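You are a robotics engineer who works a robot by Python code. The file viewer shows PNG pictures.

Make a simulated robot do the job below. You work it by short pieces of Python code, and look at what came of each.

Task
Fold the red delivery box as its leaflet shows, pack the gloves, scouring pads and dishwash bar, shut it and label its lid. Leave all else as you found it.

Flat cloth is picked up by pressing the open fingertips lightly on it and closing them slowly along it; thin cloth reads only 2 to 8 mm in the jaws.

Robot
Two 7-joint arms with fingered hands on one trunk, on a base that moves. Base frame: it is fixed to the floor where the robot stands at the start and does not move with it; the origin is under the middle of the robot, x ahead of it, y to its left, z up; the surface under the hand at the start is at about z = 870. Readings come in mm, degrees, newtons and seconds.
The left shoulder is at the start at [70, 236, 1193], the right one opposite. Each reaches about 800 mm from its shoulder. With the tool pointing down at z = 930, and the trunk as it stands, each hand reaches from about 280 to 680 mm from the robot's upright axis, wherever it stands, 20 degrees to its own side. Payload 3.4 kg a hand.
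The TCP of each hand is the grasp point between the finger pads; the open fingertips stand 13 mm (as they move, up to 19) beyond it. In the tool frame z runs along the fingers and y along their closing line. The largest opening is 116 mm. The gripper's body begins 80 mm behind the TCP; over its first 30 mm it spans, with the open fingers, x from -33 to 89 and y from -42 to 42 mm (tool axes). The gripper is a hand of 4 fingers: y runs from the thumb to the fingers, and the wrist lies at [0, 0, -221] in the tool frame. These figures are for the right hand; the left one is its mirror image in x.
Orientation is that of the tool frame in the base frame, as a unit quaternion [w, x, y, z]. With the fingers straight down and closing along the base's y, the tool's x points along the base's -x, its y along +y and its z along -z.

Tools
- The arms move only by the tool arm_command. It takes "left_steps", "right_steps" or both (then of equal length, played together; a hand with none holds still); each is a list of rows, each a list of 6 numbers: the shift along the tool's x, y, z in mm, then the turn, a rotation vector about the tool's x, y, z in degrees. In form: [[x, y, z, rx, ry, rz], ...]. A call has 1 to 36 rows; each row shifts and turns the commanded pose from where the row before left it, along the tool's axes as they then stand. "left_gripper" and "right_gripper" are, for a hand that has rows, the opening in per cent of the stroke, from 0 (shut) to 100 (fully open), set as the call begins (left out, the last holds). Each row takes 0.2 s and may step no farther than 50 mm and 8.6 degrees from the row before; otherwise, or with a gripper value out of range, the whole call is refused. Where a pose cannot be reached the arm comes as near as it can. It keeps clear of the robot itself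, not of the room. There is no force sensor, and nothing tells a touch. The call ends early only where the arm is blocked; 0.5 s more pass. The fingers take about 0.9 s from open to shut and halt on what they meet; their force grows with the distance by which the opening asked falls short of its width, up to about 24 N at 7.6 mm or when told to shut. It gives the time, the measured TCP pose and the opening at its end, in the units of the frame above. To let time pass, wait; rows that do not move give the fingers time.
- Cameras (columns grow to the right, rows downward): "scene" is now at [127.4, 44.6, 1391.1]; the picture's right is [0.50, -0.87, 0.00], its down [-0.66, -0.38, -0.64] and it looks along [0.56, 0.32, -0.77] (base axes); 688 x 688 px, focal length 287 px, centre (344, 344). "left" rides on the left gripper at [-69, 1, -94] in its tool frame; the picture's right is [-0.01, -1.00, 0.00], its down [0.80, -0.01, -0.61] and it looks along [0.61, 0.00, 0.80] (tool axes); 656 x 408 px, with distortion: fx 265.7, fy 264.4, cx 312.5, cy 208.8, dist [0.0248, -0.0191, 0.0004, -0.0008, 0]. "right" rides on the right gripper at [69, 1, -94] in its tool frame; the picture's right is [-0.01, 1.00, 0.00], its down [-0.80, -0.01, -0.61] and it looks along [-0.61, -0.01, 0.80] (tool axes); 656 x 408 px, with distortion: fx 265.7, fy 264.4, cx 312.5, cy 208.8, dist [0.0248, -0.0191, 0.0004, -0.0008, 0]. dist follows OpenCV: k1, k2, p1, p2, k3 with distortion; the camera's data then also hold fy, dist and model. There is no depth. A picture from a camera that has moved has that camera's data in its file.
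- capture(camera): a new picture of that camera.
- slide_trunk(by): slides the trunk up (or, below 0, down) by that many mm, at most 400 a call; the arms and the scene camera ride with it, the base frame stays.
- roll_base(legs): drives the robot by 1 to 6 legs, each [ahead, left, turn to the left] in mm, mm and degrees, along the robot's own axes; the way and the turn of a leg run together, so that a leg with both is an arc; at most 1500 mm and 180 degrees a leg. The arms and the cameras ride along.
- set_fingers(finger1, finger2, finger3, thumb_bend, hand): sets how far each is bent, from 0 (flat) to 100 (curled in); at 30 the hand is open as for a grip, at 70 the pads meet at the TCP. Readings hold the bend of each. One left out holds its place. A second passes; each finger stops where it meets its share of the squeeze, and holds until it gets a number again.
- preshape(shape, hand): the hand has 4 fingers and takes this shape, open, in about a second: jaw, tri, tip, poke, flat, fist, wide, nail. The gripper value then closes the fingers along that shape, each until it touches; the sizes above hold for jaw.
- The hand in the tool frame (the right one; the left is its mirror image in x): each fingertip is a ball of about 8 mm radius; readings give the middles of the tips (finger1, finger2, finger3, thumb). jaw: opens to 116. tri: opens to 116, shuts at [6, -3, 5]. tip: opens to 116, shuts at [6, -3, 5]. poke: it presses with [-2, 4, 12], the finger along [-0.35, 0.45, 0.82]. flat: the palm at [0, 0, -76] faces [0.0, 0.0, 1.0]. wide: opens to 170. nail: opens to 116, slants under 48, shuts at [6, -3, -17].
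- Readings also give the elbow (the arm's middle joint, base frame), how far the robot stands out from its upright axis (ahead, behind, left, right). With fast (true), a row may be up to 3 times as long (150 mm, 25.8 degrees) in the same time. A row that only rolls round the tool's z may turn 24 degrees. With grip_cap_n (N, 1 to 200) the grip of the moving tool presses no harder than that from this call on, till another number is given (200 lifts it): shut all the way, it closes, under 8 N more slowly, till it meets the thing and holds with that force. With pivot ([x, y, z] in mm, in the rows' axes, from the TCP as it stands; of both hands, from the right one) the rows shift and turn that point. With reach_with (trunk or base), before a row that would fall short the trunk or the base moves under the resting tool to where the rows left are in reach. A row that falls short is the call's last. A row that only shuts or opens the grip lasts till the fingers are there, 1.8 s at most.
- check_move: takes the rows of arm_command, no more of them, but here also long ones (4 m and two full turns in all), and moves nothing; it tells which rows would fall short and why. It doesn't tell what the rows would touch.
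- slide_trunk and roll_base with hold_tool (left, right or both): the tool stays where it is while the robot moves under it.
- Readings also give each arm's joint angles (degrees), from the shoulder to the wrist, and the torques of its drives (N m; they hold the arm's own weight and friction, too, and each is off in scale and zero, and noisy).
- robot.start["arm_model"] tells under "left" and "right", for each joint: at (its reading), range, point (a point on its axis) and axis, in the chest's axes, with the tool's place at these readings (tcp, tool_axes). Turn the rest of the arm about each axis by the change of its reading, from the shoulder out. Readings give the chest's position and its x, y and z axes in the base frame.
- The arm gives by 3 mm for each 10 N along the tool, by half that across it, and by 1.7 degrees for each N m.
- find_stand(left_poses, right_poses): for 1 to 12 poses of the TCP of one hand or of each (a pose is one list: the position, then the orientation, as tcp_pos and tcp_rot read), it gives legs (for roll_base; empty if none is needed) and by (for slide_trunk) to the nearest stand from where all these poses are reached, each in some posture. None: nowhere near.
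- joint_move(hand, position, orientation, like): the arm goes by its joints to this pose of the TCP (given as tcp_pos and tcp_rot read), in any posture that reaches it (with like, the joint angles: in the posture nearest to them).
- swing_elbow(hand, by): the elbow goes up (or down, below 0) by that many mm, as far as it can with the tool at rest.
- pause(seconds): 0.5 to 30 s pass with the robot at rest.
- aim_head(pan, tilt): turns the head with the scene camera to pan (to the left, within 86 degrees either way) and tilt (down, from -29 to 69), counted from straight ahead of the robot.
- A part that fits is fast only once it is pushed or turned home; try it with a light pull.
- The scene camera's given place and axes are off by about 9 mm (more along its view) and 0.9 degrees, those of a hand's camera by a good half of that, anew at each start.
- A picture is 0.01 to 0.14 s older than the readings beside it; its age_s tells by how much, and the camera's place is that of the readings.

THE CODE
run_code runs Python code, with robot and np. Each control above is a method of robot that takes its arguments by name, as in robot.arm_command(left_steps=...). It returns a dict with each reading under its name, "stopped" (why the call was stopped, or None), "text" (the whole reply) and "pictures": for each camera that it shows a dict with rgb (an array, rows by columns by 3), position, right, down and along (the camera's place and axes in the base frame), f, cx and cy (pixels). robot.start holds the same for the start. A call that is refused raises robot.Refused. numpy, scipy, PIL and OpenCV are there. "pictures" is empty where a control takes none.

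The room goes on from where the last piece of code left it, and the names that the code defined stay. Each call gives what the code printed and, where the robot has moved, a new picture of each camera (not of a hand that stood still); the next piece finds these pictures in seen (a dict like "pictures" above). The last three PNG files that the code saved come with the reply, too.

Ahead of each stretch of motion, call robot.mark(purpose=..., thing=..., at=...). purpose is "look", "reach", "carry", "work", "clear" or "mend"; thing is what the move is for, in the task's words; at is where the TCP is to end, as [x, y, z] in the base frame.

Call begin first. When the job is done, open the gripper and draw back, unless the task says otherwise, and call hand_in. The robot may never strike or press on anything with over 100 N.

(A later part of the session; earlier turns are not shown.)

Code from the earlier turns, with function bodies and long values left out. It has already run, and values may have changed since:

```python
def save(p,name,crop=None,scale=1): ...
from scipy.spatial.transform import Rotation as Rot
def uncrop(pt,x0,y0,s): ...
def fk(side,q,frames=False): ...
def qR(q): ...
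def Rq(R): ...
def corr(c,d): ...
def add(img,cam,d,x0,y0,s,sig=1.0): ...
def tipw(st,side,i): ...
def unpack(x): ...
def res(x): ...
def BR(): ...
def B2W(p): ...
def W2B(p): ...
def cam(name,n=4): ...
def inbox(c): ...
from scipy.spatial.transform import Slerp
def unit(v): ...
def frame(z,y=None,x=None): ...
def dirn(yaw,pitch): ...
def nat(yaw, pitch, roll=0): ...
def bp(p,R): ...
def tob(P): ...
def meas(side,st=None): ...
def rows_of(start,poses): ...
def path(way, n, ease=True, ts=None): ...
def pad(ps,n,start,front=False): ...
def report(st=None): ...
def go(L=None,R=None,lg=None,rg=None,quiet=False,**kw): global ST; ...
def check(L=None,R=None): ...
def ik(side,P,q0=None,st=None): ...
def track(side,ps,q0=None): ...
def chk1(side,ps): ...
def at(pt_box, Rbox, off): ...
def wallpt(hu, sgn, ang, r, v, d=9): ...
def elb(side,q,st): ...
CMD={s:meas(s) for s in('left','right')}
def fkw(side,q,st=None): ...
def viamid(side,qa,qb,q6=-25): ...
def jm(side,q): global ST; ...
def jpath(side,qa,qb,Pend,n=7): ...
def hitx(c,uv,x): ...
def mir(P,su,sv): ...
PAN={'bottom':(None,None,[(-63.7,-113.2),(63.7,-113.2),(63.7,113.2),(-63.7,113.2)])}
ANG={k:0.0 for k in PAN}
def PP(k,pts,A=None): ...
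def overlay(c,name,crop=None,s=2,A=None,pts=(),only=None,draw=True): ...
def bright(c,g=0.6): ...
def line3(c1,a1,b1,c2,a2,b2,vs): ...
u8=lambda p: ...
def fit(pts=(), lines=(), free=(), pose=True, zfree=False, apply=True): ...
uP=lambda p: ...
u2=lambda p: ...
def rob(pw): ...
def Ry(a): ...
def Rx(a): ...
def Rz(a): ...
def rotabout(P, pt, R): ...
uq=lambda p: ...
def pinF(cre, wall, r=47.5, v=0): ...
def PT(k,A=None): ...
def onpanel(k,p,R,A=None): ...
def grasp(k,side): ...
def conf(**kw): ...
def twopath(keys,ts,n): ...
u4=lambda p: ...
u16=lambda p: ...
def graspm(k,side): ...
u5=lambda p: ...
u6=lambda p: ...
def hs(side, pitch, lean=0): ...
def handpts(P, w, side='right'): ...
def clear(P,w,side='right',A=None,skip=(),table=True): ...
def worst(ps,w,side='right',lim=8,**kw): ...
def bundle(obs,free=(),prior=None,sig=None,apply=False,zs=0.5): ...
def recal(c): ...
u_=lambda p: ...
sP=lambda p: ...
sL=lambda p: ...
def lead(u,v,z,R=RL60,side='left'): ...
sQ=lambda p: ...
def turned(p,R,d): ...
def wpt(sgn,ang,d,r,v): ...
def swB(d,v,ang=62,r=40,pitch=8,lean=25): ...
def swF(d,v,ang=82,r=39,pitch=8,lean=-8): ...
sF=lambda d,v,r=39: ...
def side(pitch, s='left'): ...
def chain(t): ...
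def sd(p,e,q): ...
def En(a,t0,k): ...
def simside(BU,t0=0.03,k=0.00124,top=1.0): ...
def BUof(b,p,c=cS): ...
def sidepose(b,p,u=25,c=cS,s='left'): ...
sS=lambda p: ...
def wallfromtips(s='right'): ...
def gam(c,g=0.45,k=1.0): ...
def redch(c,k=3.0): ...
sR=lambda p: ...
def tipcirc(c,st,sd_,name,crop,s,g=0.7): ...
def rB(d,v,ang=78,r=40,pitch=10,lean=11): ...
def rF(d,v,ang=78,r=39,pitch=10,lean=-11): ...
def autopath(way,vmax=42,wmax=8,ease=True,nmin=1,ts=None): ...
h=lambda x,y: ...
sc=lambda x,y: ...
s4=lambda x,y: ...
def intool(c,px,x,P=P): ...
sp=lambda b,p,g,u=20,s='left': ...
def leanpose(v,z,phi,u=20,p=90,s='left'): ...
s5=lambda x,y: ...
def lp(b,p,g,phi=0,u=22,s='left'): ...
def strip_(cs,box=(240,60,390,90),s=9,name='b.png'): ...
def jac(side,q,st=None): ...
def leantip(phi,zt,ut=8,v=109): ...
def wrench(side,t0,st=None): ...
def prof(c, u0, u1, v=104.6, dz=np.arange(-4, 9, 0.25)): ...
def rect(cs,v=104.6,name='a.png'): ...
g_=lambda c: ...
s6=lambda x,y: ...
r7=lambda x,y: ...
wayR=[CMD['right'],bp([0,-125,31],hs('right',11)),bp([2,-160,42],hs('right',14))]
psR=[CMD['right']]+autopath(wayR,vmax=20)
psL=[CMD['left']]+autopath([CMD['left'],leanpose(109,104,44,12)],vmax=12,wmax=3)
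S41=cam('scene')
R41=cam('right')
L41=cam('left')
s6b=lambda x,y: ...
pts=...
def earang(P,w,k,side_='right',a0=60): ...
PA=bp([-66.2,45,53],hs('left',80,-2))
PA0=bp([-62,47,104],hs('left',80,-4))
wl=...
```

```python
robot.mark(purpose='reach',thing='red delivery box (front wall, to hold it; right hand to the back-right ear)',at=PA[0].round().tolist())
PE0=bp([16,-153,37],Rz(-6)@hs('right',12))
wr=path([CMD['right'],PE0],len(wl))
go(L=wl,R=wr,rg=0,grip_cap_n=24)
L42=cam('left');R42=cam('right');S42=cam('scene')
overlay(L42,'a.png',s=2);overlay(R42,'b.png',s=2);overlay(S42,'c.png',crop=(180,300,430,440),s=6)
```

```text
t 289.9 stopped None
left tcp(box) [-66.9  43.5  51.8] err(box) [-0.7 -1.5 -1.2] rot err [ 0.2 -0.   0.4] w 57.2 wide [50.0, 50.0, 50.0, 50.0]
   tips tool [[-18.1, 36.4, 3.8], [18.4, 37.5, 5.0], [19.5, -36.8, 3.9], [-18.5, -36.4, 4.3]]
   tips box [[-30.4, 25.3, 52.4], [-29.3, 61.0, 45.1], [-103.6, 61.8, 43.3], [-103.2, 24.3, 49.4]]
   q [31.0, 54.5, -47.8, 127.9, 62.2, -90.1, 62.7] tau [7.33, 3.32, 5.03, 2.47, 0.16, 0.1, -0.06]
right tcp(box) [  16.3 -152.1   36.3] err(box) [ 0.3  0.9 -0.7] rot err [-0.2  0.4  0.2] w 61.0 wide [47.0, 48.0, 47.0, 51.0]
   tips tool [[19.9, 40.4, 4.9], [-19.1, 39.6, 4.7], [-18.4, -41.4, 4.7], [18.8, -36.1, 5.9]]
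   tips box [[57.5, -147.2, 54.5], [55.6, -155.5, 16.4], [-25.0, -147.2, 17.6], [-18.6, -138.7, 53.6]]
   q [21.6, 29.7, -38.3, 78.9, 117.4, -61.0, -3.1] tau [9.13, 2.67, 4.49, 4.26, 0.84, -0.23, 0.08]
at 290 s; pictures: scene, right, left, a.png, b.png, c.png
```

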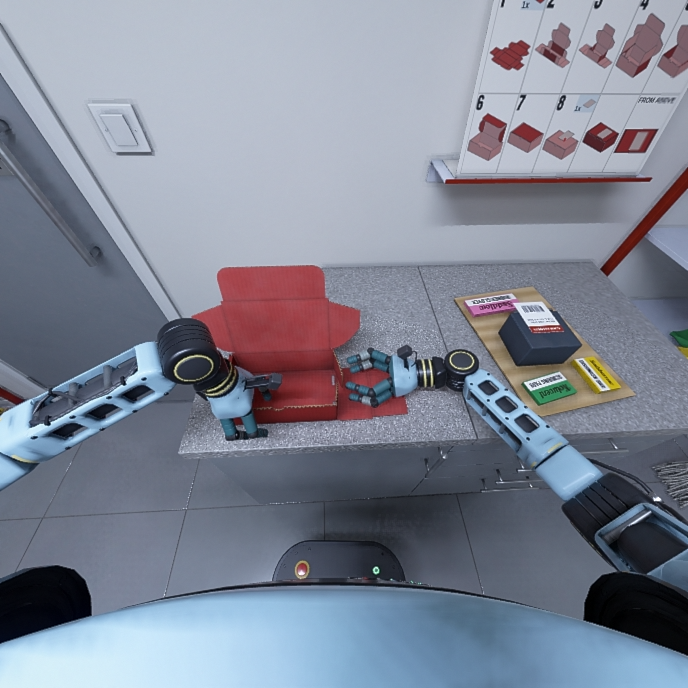

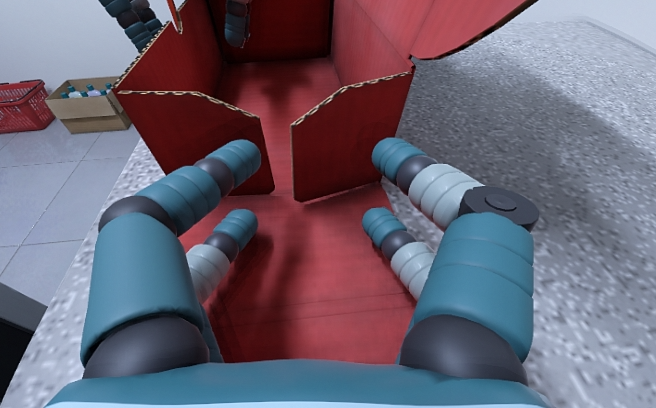

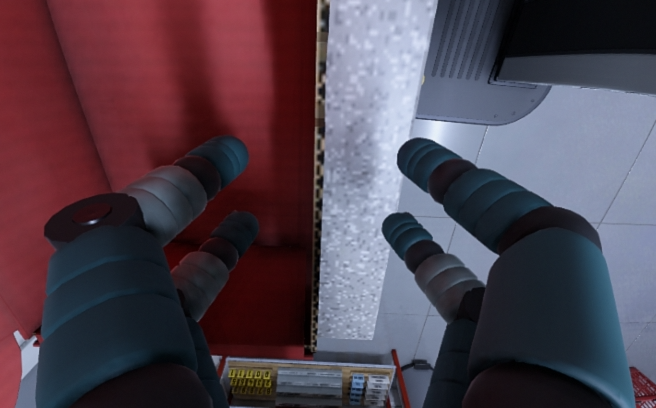

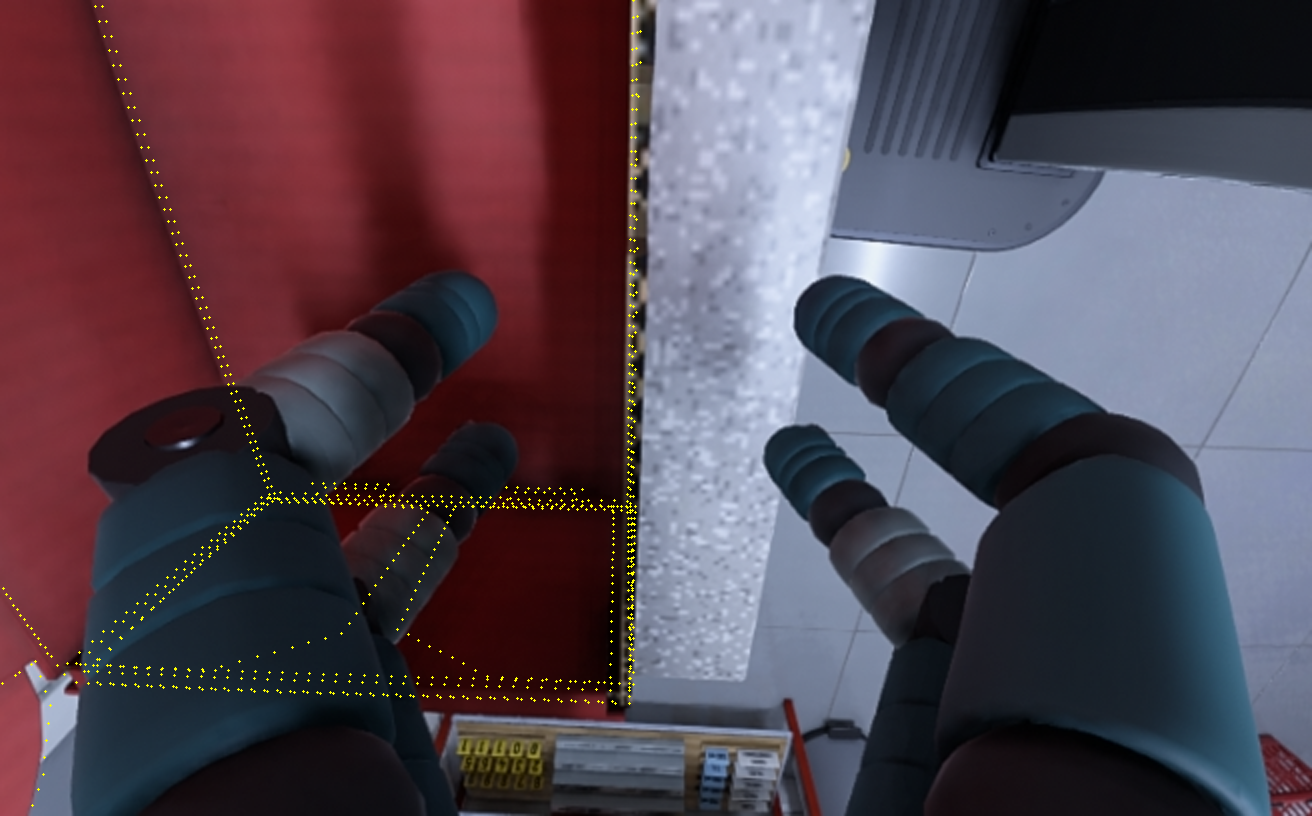

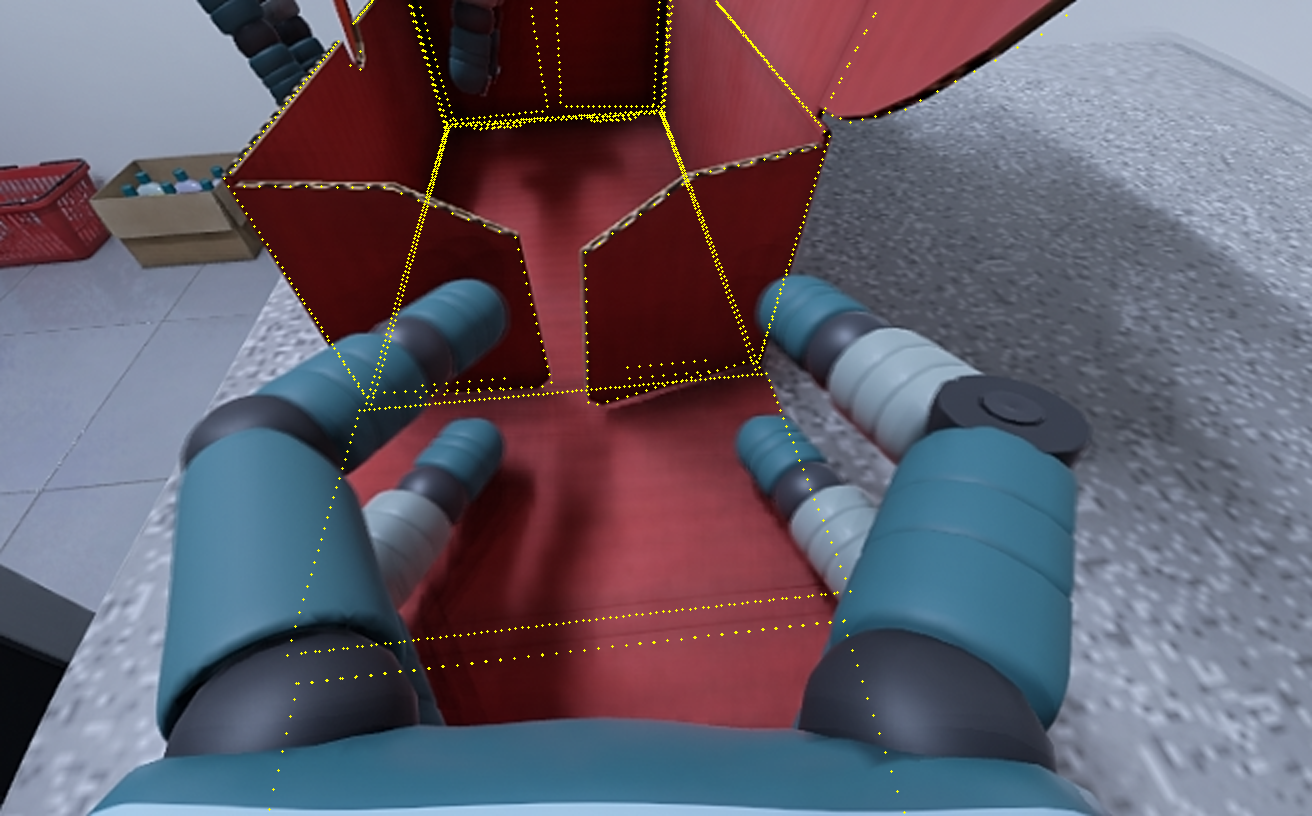

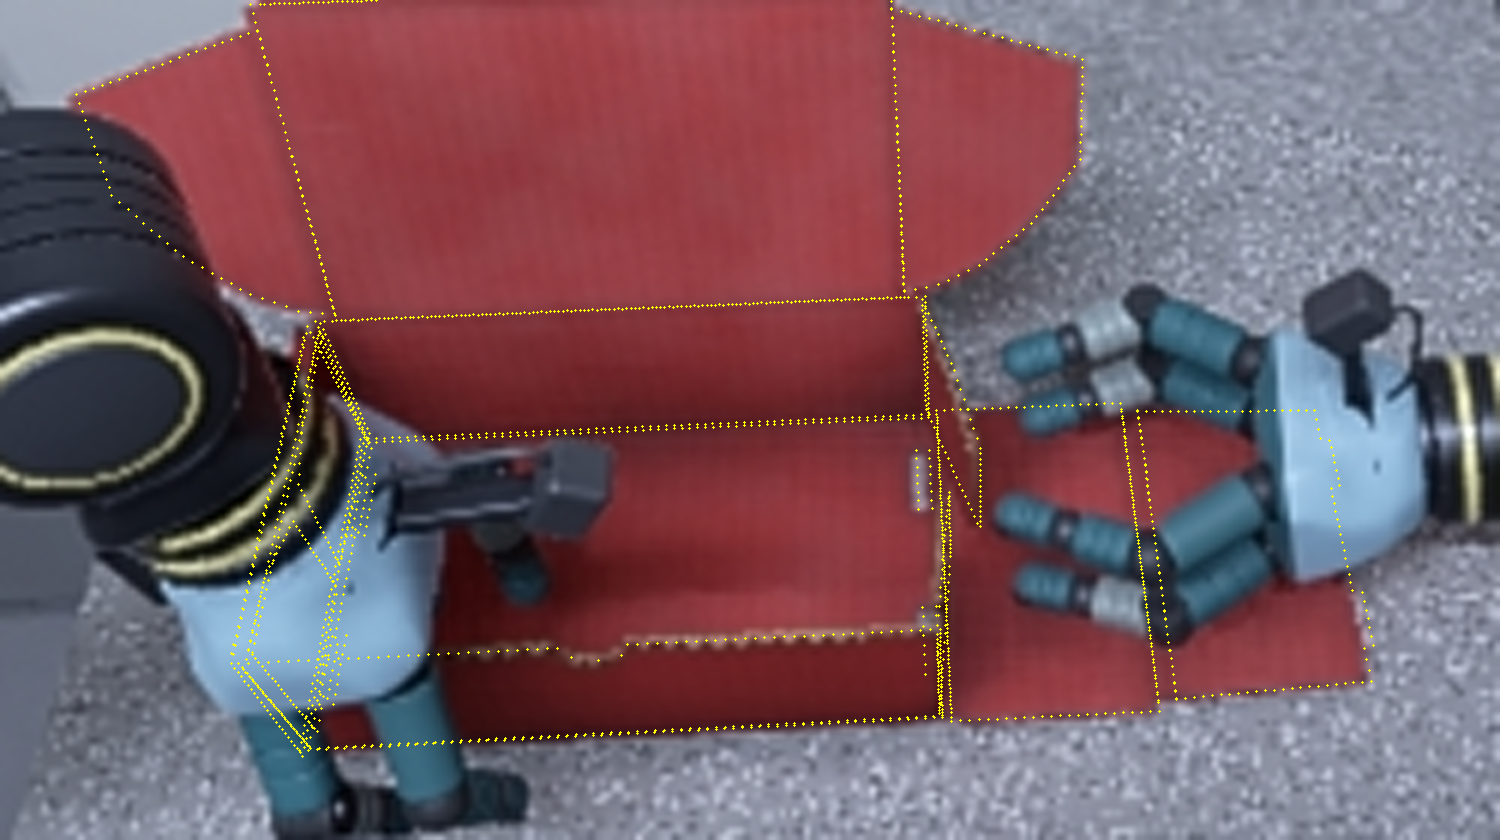

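```python
robot.mark(purpose='reach',thing='red delivery box (pinch the front wall)',at=PA[0].round().tolist())
go(L=[CMD['left']],R=[CMD['right']],lg=0,rg=0,grip_cap_n=24)
R43=cam('right');overlay(R43,'a.png',s=2)
```

```text
t 293.1 stopped None
left tcp(box) [-66.5  43.8  52.1] err(box) [-0.3 -1.2 -0.9] rot err [0.2 0.1 0.5] w 0.2 wide [70.0, 70.0, 72.0, 72.0]
   tips tool [[-19.1, 8.4, 3.6], [19.4, 7.8, 3.5], [19.0, -5.3, 4.3], [-18.4, -5.6, 3.2]]
   tips box [[-57.9, 24.4, 52.1], [-58.6, 62.4, 45.6], [-71.7, 61.7, 44.5], [-71.9, 25.1, 51.9]]
   q [31.1, 54.5, -47.7, 127.8, 62.3, -90.2, 62.7] tau [6.95, 2.86, 4.61, 2.79, 0.13, 0.11, 0.02]
right tcp(box) [  16.6 -152.1   36.1] err(box) [ 0.6  0.9 -0.9] rot err [-0.2  0.4 -0. ] w 0.1 wide [71.0, 72.0, 71.0, 70.0]
   tips tool [[18.8, 6.0, 4.9], [-18.3, 4.8, 4.5], [-19.0, -5.3, 3.3], [18.8, -3.8, 3.5]]
   tips box [[23.6, -144.0, 53.4], [21.3, -152.1, 17.2], [11.1, -152.4, 16.9], [13.7, -144.4, 53.7]]
   q [21.6, 29.7, -38.3, 78.9, 117.4, -61.0, -3.1] tau [9.11, 2.74, 4.57, 4.88, 0.8, -0.23, 0.09]
at 293 s; pictures: scene, right, left, a.png
```

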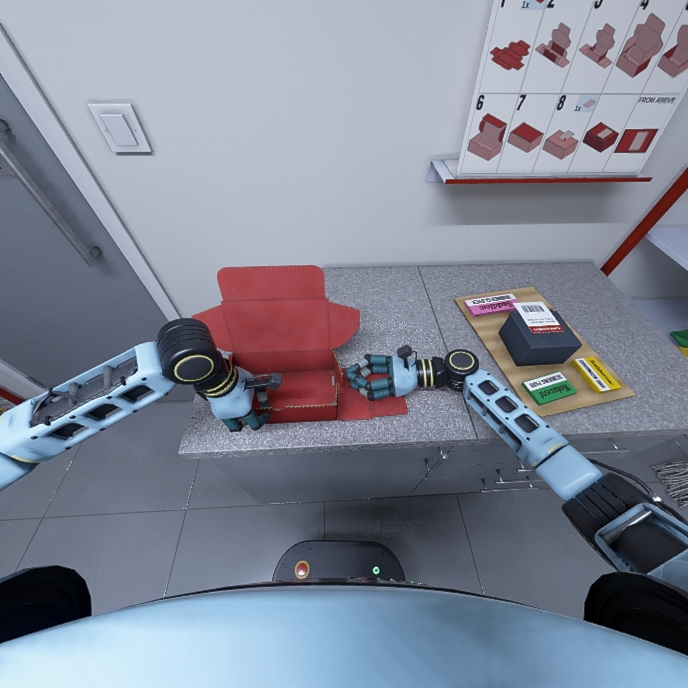

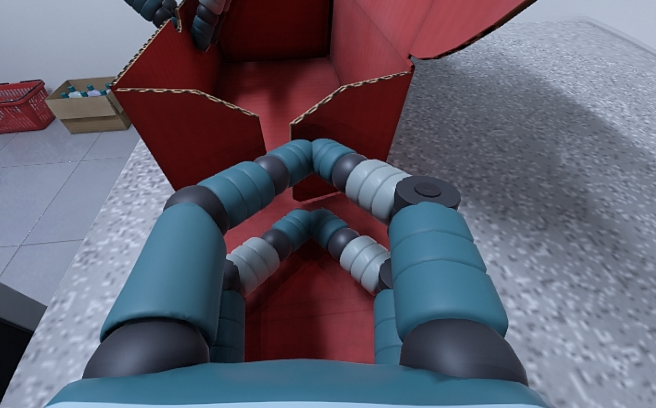

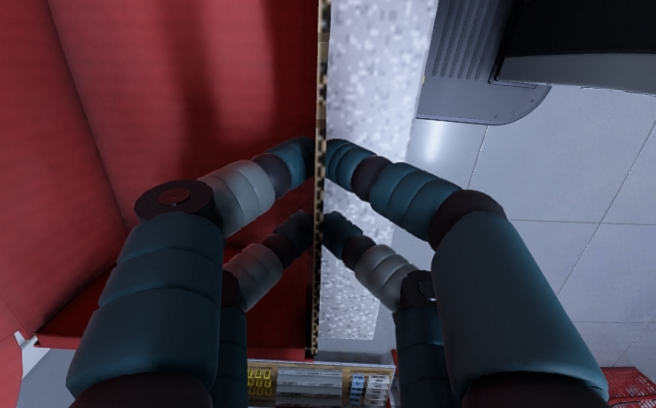

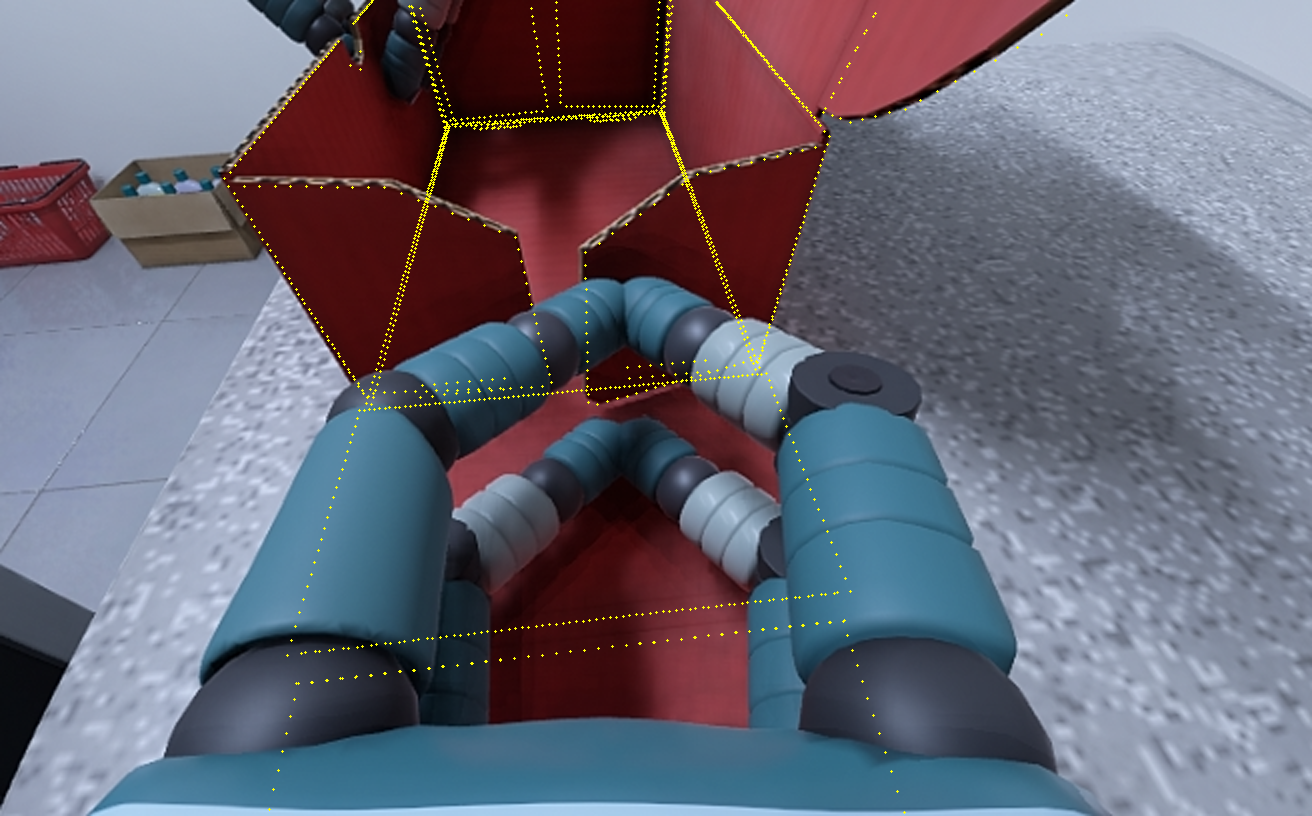

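```python
PE1=bp([17.5,-85,36],Rz(-10)@hs('right',12))
robot.mark(purpose='work',thing='red delivery box (fold the back-right ear further in)',at=PE1[0].round().tolist())
wr=autopath([CMD['right'],PE1],vmax=14)
go(R=wr+[PE1]*3,quiet=True)
R44=cam('right')
fit([(R44,'back',(137.2,-110),h(0,0))][:0],free=()) if False else None
overlay(R44,'a.png',s=2,A=dict(ANG,earBR=134,earFR=116))
report()
```

```text
t 295.2 stopped None
left tcp(box) [-66.5  44.1  52.2] err(box) [-0.3 -0.9 -0.8] rot err [ 0.3 -0.   0.5] w 0.2 wide [70.0, 70.0, 71.0, 72.0]
   tips tool [[-19.1, 8.4, 3.6], [19.4, 7.8, 3.5], [19.0, -5.3, 4.3], [-18.8, -5.2, 2.8]]
   tips box [[-58.0, 24.7, 52.2], [-58.7, 62.7, 45.8], [-71.7, 62.0, 44.6], [-71.6, 25.0, 52.4]]
   q [31.2, 54.5, -47.7, 127.9, 62.5, -90.4, 62.9] tau [6.73, 2.65, 4.74, 2.74, 0.22, 0.31, -0.06]
right tcp(box) [ 18.9 -84.6  36. ] err(box) [ 1.4  0.4 -0. ] rot err [-0.1  0.2  0.1] w 0.1 wide [71.0, 72.0, 71.0, 70.0]
   tips tool [[18.8, 6.0, 4.9], [-19.5, 5.7, 3.6], [-19.1, -5.6, 3.8], [19.3, -5.5, 5.1]]
   tips box [[26.4, -77.1, 53.3], [24.4, -86.2, 16.2], [13.3, -84.0, 16.5], [15.1, -74.8, 53.8]]
   q [21.5, 24.4, -43.7, 82.4, 111.8, -48.7, 2.1] tau [8.44, 0.48, 4.22, 4.52, 0.68, -0.21, 0.05]
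at 295 s; pictures: scene, right, a.png
```

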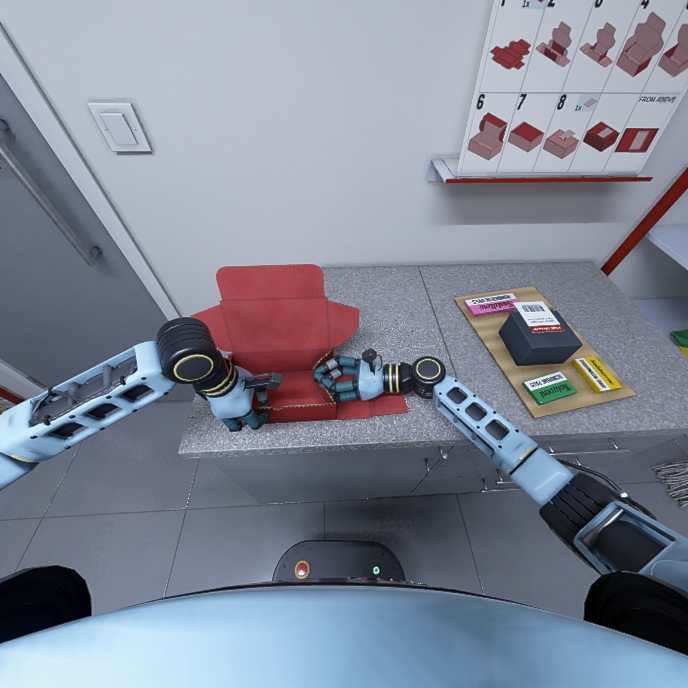

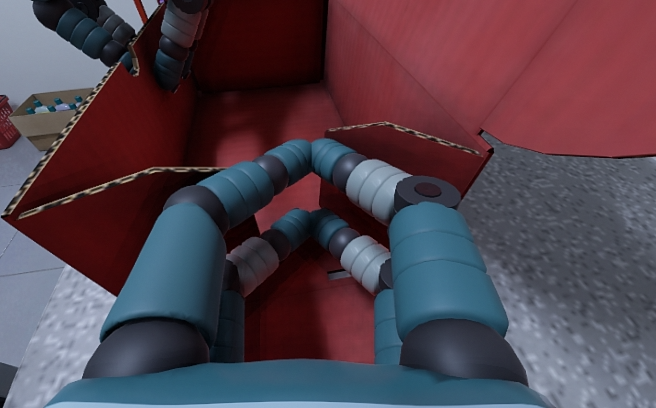

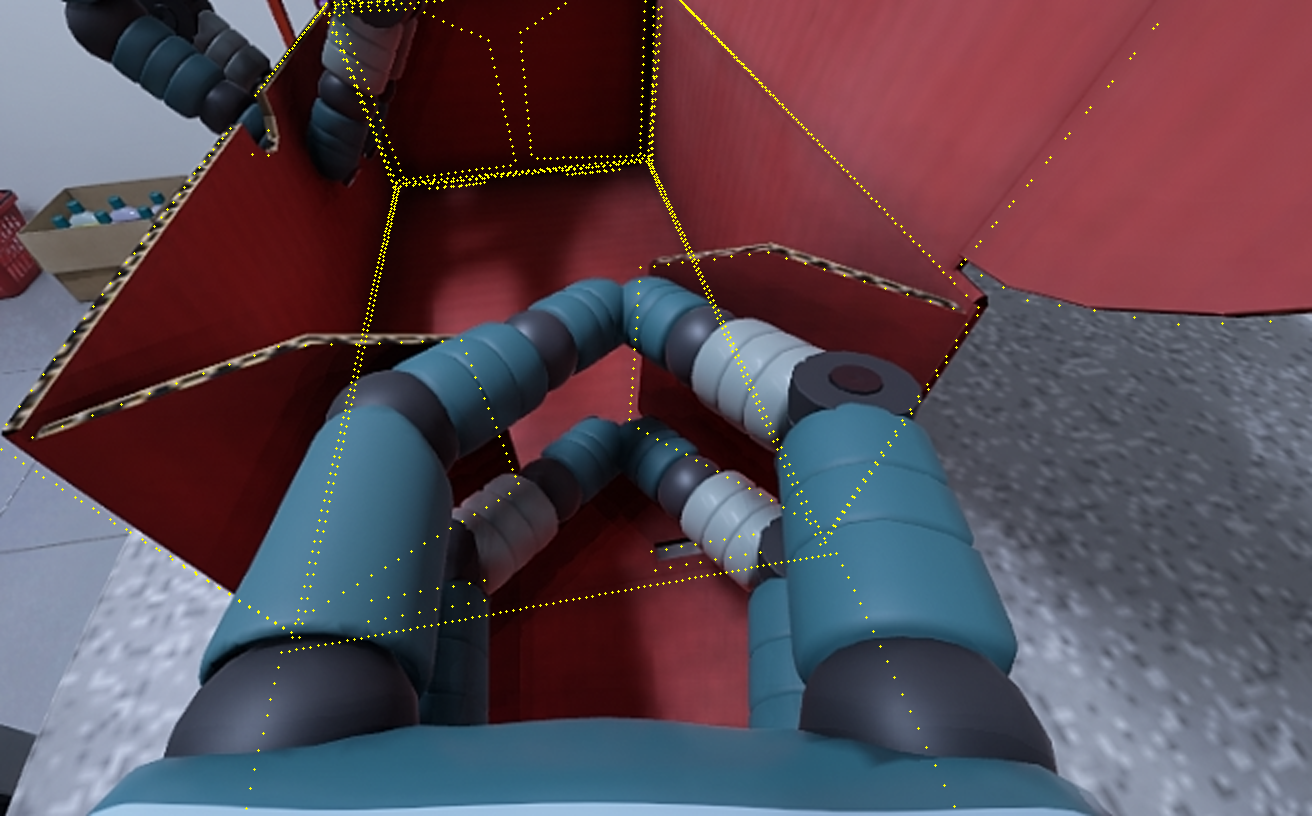

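```python
YO=-16.7
def rt(b,p,phi=0,ut=0): return at([ut,-b[0],b[1]],Ry(-phi)@side(p,'right'),[19,YO,5])
PI0=rt((331,14),40)
Rm=Slerp([0,1],Rot.from_matrix([tob(CMD['right'])[1],tob(PI0)[1]]))
way=[CMD['right'],bp([16,-140,38],Rm(0.06).as_matrix()),bp([17,-235,55],Rm(0.55).as_matrix()),PI0]
wr=autopath(way)
print(len(wr),chk1('right',wr));worst(wr,0,'right',lim=12,skip=('earBR','earFR'))
fold=[PI0,rt((275,14),40),rt((250,24),38),rt((205,42),32),rt((162,47),28),rt((131,45),35),rt((125,43),56,0,2),rt((124.5,50),76,20,6),rt((124.5,58),90,53,10.5)]
print(track('right',wr+fold).round(0)[[0,4,8]+list(range(len(wr)-1,len(wr)+len(fold)))])
print(chk1('right',wr[::2]+autopath(fold)))
def rollL(a,P=None):
    p,R=rotabout(tob(P or PA),np.array([0,115.2,-2.]),Rx(-a));return bp(p,R)
wl=[rollL(a) for a in (2,5.5,9.5,13,15)]
print(chk1('left',wl),tob(wl[-1])[0],PP('inR',(0,-264.4),dict(ANG)))
print(rotabout((np.array([0,-264.4,0]),np.eye(3)),np.array([0,115.2,-2.]),Rx(-15))[0])
```

```text
15 every row is in reach
0 [  17. -105.   37.] {'table': 11, 'bottom': 9, 'outR': 10}
1 [  16. -138.   38.] {'table': 12, 'outR': 10}
2 [  16. -160.   40.] {'outR': 12}
3 [  16. -178.   43.] {}
4 [  16. -192.   47.] {}
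5 [  16. -204.   51.] {}
6 [  17. -216.   53.] {}
7 [  17. -229.   55.] {}
8 [  17. -244.   55.] {}
9 [  17. -259.   53.] {}
10 [  18. -275.   49.] {}
11 [  18. -290.   45.] {}
12 [  19. -306.   39.] {}
13 [  19. -318.   33.] {}
14 [  19. -324.   30.] {}
[[ 18.  22. -36.  82. 107. -55.   1.   0.]
 [ 20.  27. -26.  80. 105. -74. -21.   0.]
 [ 29.  37. -34.  79. 108. -78. -47.   0.]
 [ 34.  48. -41.  78. 107. -76. -87.   0.]
 [ 34.  48. -42.  78. 107. -76. -87.   0.]
 [ 34.  44. -44.  83. 103. -72. -80.   0.]
 [ 34.  43. -44.  85. 103. -70. -77.   0.]
 [ 32.  38. -42.  87. 103. -69. -75.   0.]
 [ 31.  33. -41.  86. 102. -67. -74.   0.]
 [ 36.  30. -48.  89.  93. -65. -64.   0.]
 [ 51.  27. -63.  91.  78. -71. -43.   0.]
 [ 61.  25. -78. 105.  50. -76. -19.   0.]
 [ 53.  19. -90. 113.   0. -91.  -2.   0.]]
every row is in reach
every row is in reach [-66.2  61.6  69.3] [   0.  -264.4   -1. ]
[   0.  -250.9   98.2]
at 295 s; pictures: scene
```

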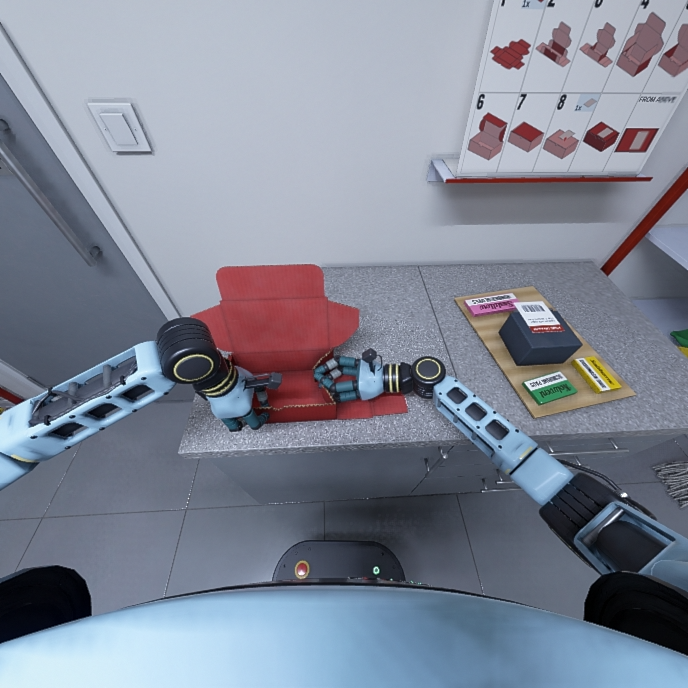

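```python
robot.pause(seconds=1.5)
robot.mark(purpose='reach',thing='red delivery box (right side panel tip)',at=PI0[0].round().tolist())
go(R=wr,quiet=True)
ST=robot.set_fingers(finger1=36,finger2=36,finger3=64,thumb_bend=64,hand='right');report()
R45=cam('right');S45=cam('scene')
overlay(R45,'a.png',s=2,A=dict(ANG,earBR=90));overlay(S45,'c.png',crop=(180,300,430,440),s=6,A=dict(ANG,earBR=90))
```

```text
t 302.3 stopped None
left tcp(box) [-66.7  43.2  51.9] err(box) [-0.5 -1.8 -1.1] rot err [0.2 0.1 0.5] w 0.2 wide [70.0, 70.0, 71.0, 72.0]
   tips tool [[-19.1, 8.4, 3.6], [19.4, 7.8, 3.5], [19.0, -5.3, 4.3], [-17.8, -4.1, 2.8]]
   tips box [[-58.1, 23.8, 51.9], [-58.8, 61.7, 45.4], [-71.9, 61.1, 44.3], [-70.6, 25.1, 52.0]]
   q [32.1, 54.9, -48.7, 127.9, 62.8, -89.7, 63.1] tau [7.2, 3.41, 4.7, 2.6, 0.11, 0.21, -0.03]
right tcp(box) [  20.  -324.3   30.9] err(box) [ 1.  -0.2  0.9] rot err [0.1 0.3 0. ] w 46.8 fingers [44.0, 43.0, 64.0, 65.0]
   tips tool [[18.4, 45.8, 8.1], [-18.8, 46.5, 7.4], [-19.1, -16.0, 5.1], [18.4, -16.2, 4.7]]
   tips box [[1.7, -288.7, 60.9], [38.9, -288.7, 61.7], [39.1, -330.6, 15.3], [1.6, -331.1, 15.5]]
   q [29.4, 44.8, -33.4, 78.9, 101.4, -80.3, -85.1] tau [9.92, 5.62, 5.31, 3.41, 0.74, -0.11, 0.08]
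at 302 s; pictures: scene, right, a.png, c.png
```

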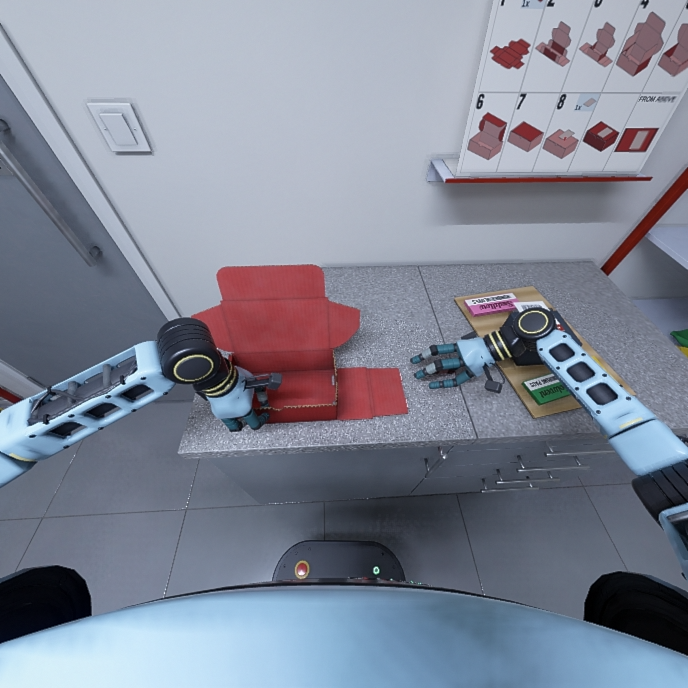

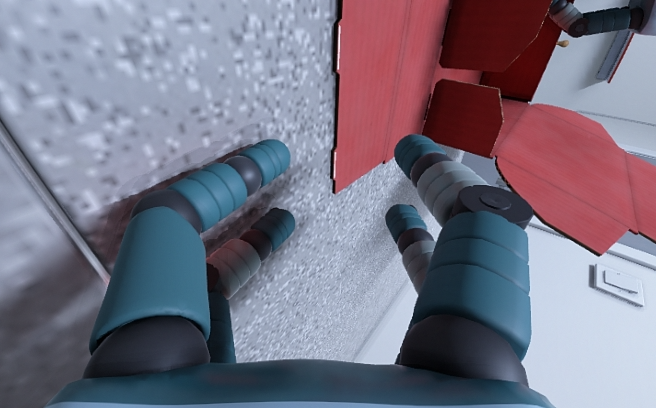

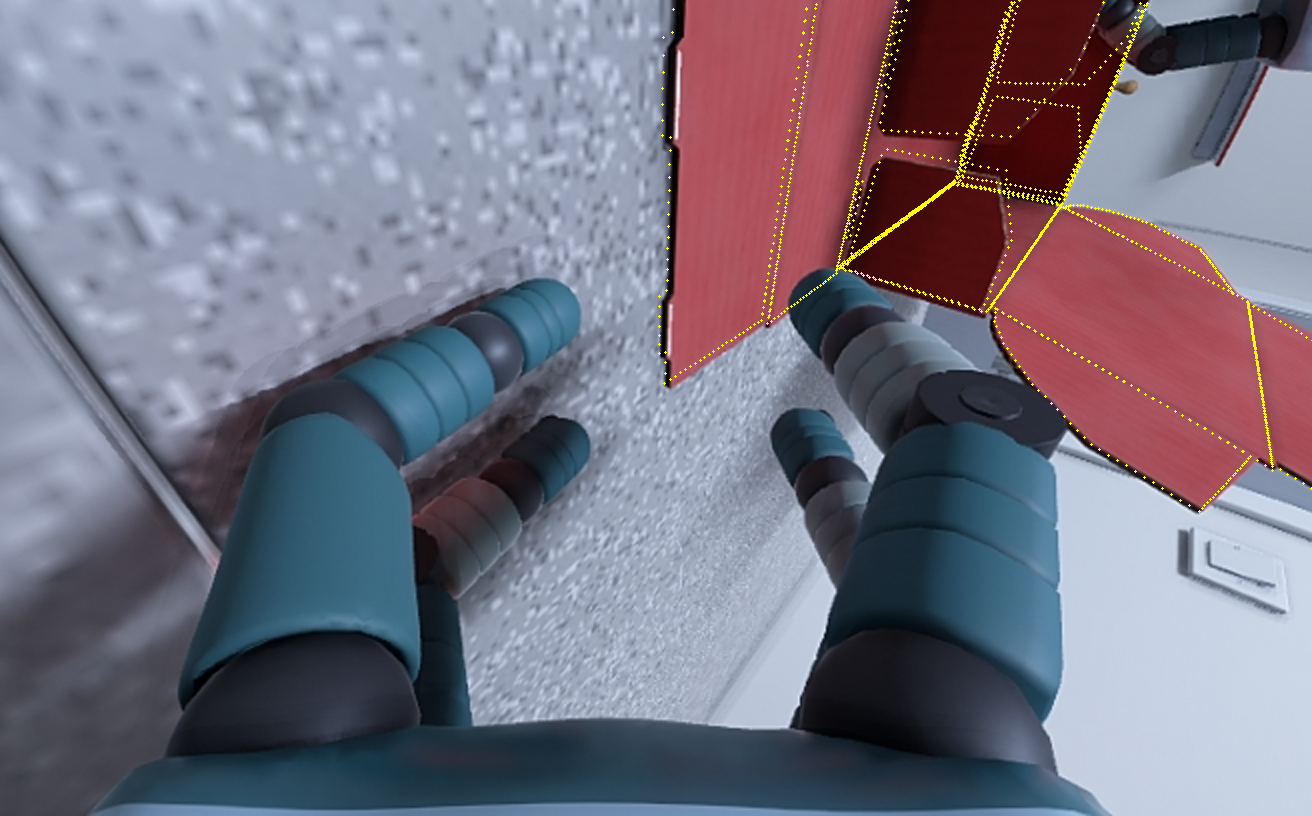

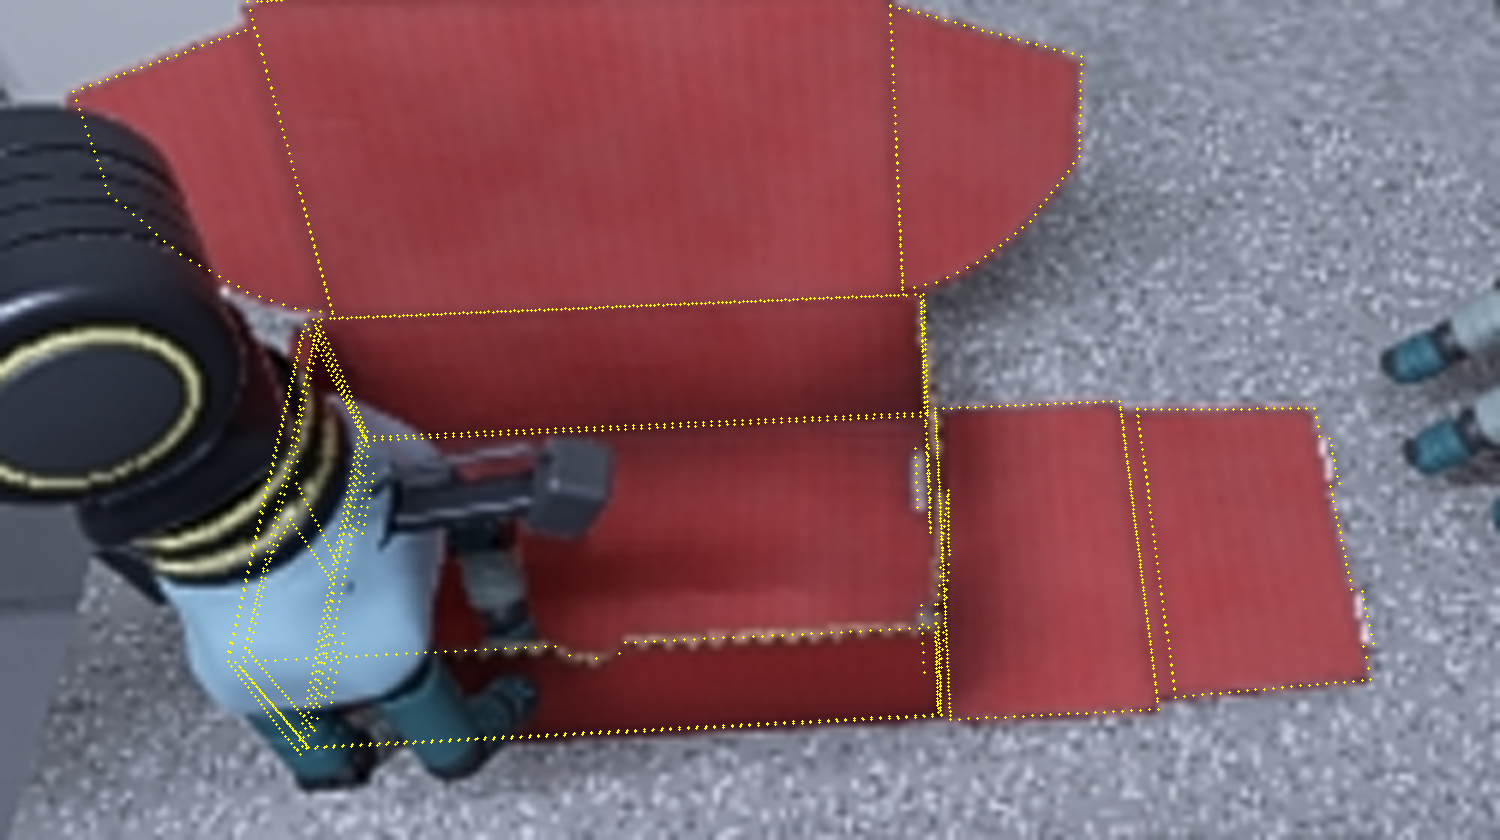

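```python
ANG.update(earBR=87,earFR=87)
wl=[rollL(a) for a in (1.5,4.5,8,11.5,13.5,14.5)]
robot.mark(purpose='work',thing='red delivery box (tip it so the right side panel lifts off the counter)',at=wl[-1][0].round().tolist())
go(L=wl)
R46=cam('right');S46=cam('scene')
_PT0=PT
def PT(k,A=None):
    A=A or ANG;par,h_,_=PAN[k]
    if par is None:
        p=np.array([-64.7,0,-1.]);R=Rx(A['roll'])@Ry(-A['tilt']);E=np.eye(4);E[:3,:3]=R;E[:3,3]=p-R@p+[0,0,A['lift']]
        p=np.array([0,115.2,-2.]);R=Rx(-A.get('rollL',0));E2=np.eye(4);E2[:3,:3]=R;E2[:3,3]=p-R@p
        return E2@E
    p=np.array([*h_[0],-1.]);R=Rot.from_rotvec(np.radians(A[k])*np.array([*h_[1],0.])).as_matrix()
    E=np.eye(4);E[:3,:3]=R;E[:3,3]=p-R@p;return PT(par,A)@E
ANG['rollL']=14.5
overlay(R46,'a.png',s=2);overlay(S46,'c.png',crop=(180,300,430,440),s=6)
```

```text
t 304.1 stopped None
left tcp(box) [-65.   59.   67.9] err(box) [ 1.2 -2.  -0.9] rot err [0.2 0.2 0.3] w 0.2 wide [71.0, 70.0, 71.0, 72.0]
   tips tool [[-19.3, 7.5, 4.0], [19.4, 7.8, 3.5], [19.0, -5.3, 4.3], [-18.1, -5.0, 4.1]]
   tips box [[-57.3, 39.8, 72.4], [-57.0, 75.3, 57.0], [-70.1, 74.5, 56.0], [-69.8, 40.7, 71.4]]
   q [22.4, 68.7, -38.3, 128.6, 79.1, -70.9, 51.5] tau [5.86, 5.96, 5.47, 1.87, 0.27, 0.44, -0.02]
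right tcp(box) [  20.1 -324.    30.9] err(box) [1.1 0.1 0.9] rot err [0.1 0.3 0. ] w 58.2 fingers [36.0, 36.0, 64.0, 65.0]
   tips tool [[18.9, 58.0, 4.3], [-19.0, 57.5, 5.1], [-19.1, -16.0, 5.1], [18.4, -16.2, 4.7]]
   tips box [[1.3, -283.5, 72.7], [39.2, -283.2, 71.6], [39.1, -330.4, 15.3], [1.6, -330.8, 15.5]]
   q [29.4, 44.7, -33.4, 78.9, 101.4, -80.3, -85.2] tau [9.86, 6.03, 5.63, 3.36, 0.72, -0.14, 0.09]
at 304 s; pictures: scene, right, left, a.png, c.png
```

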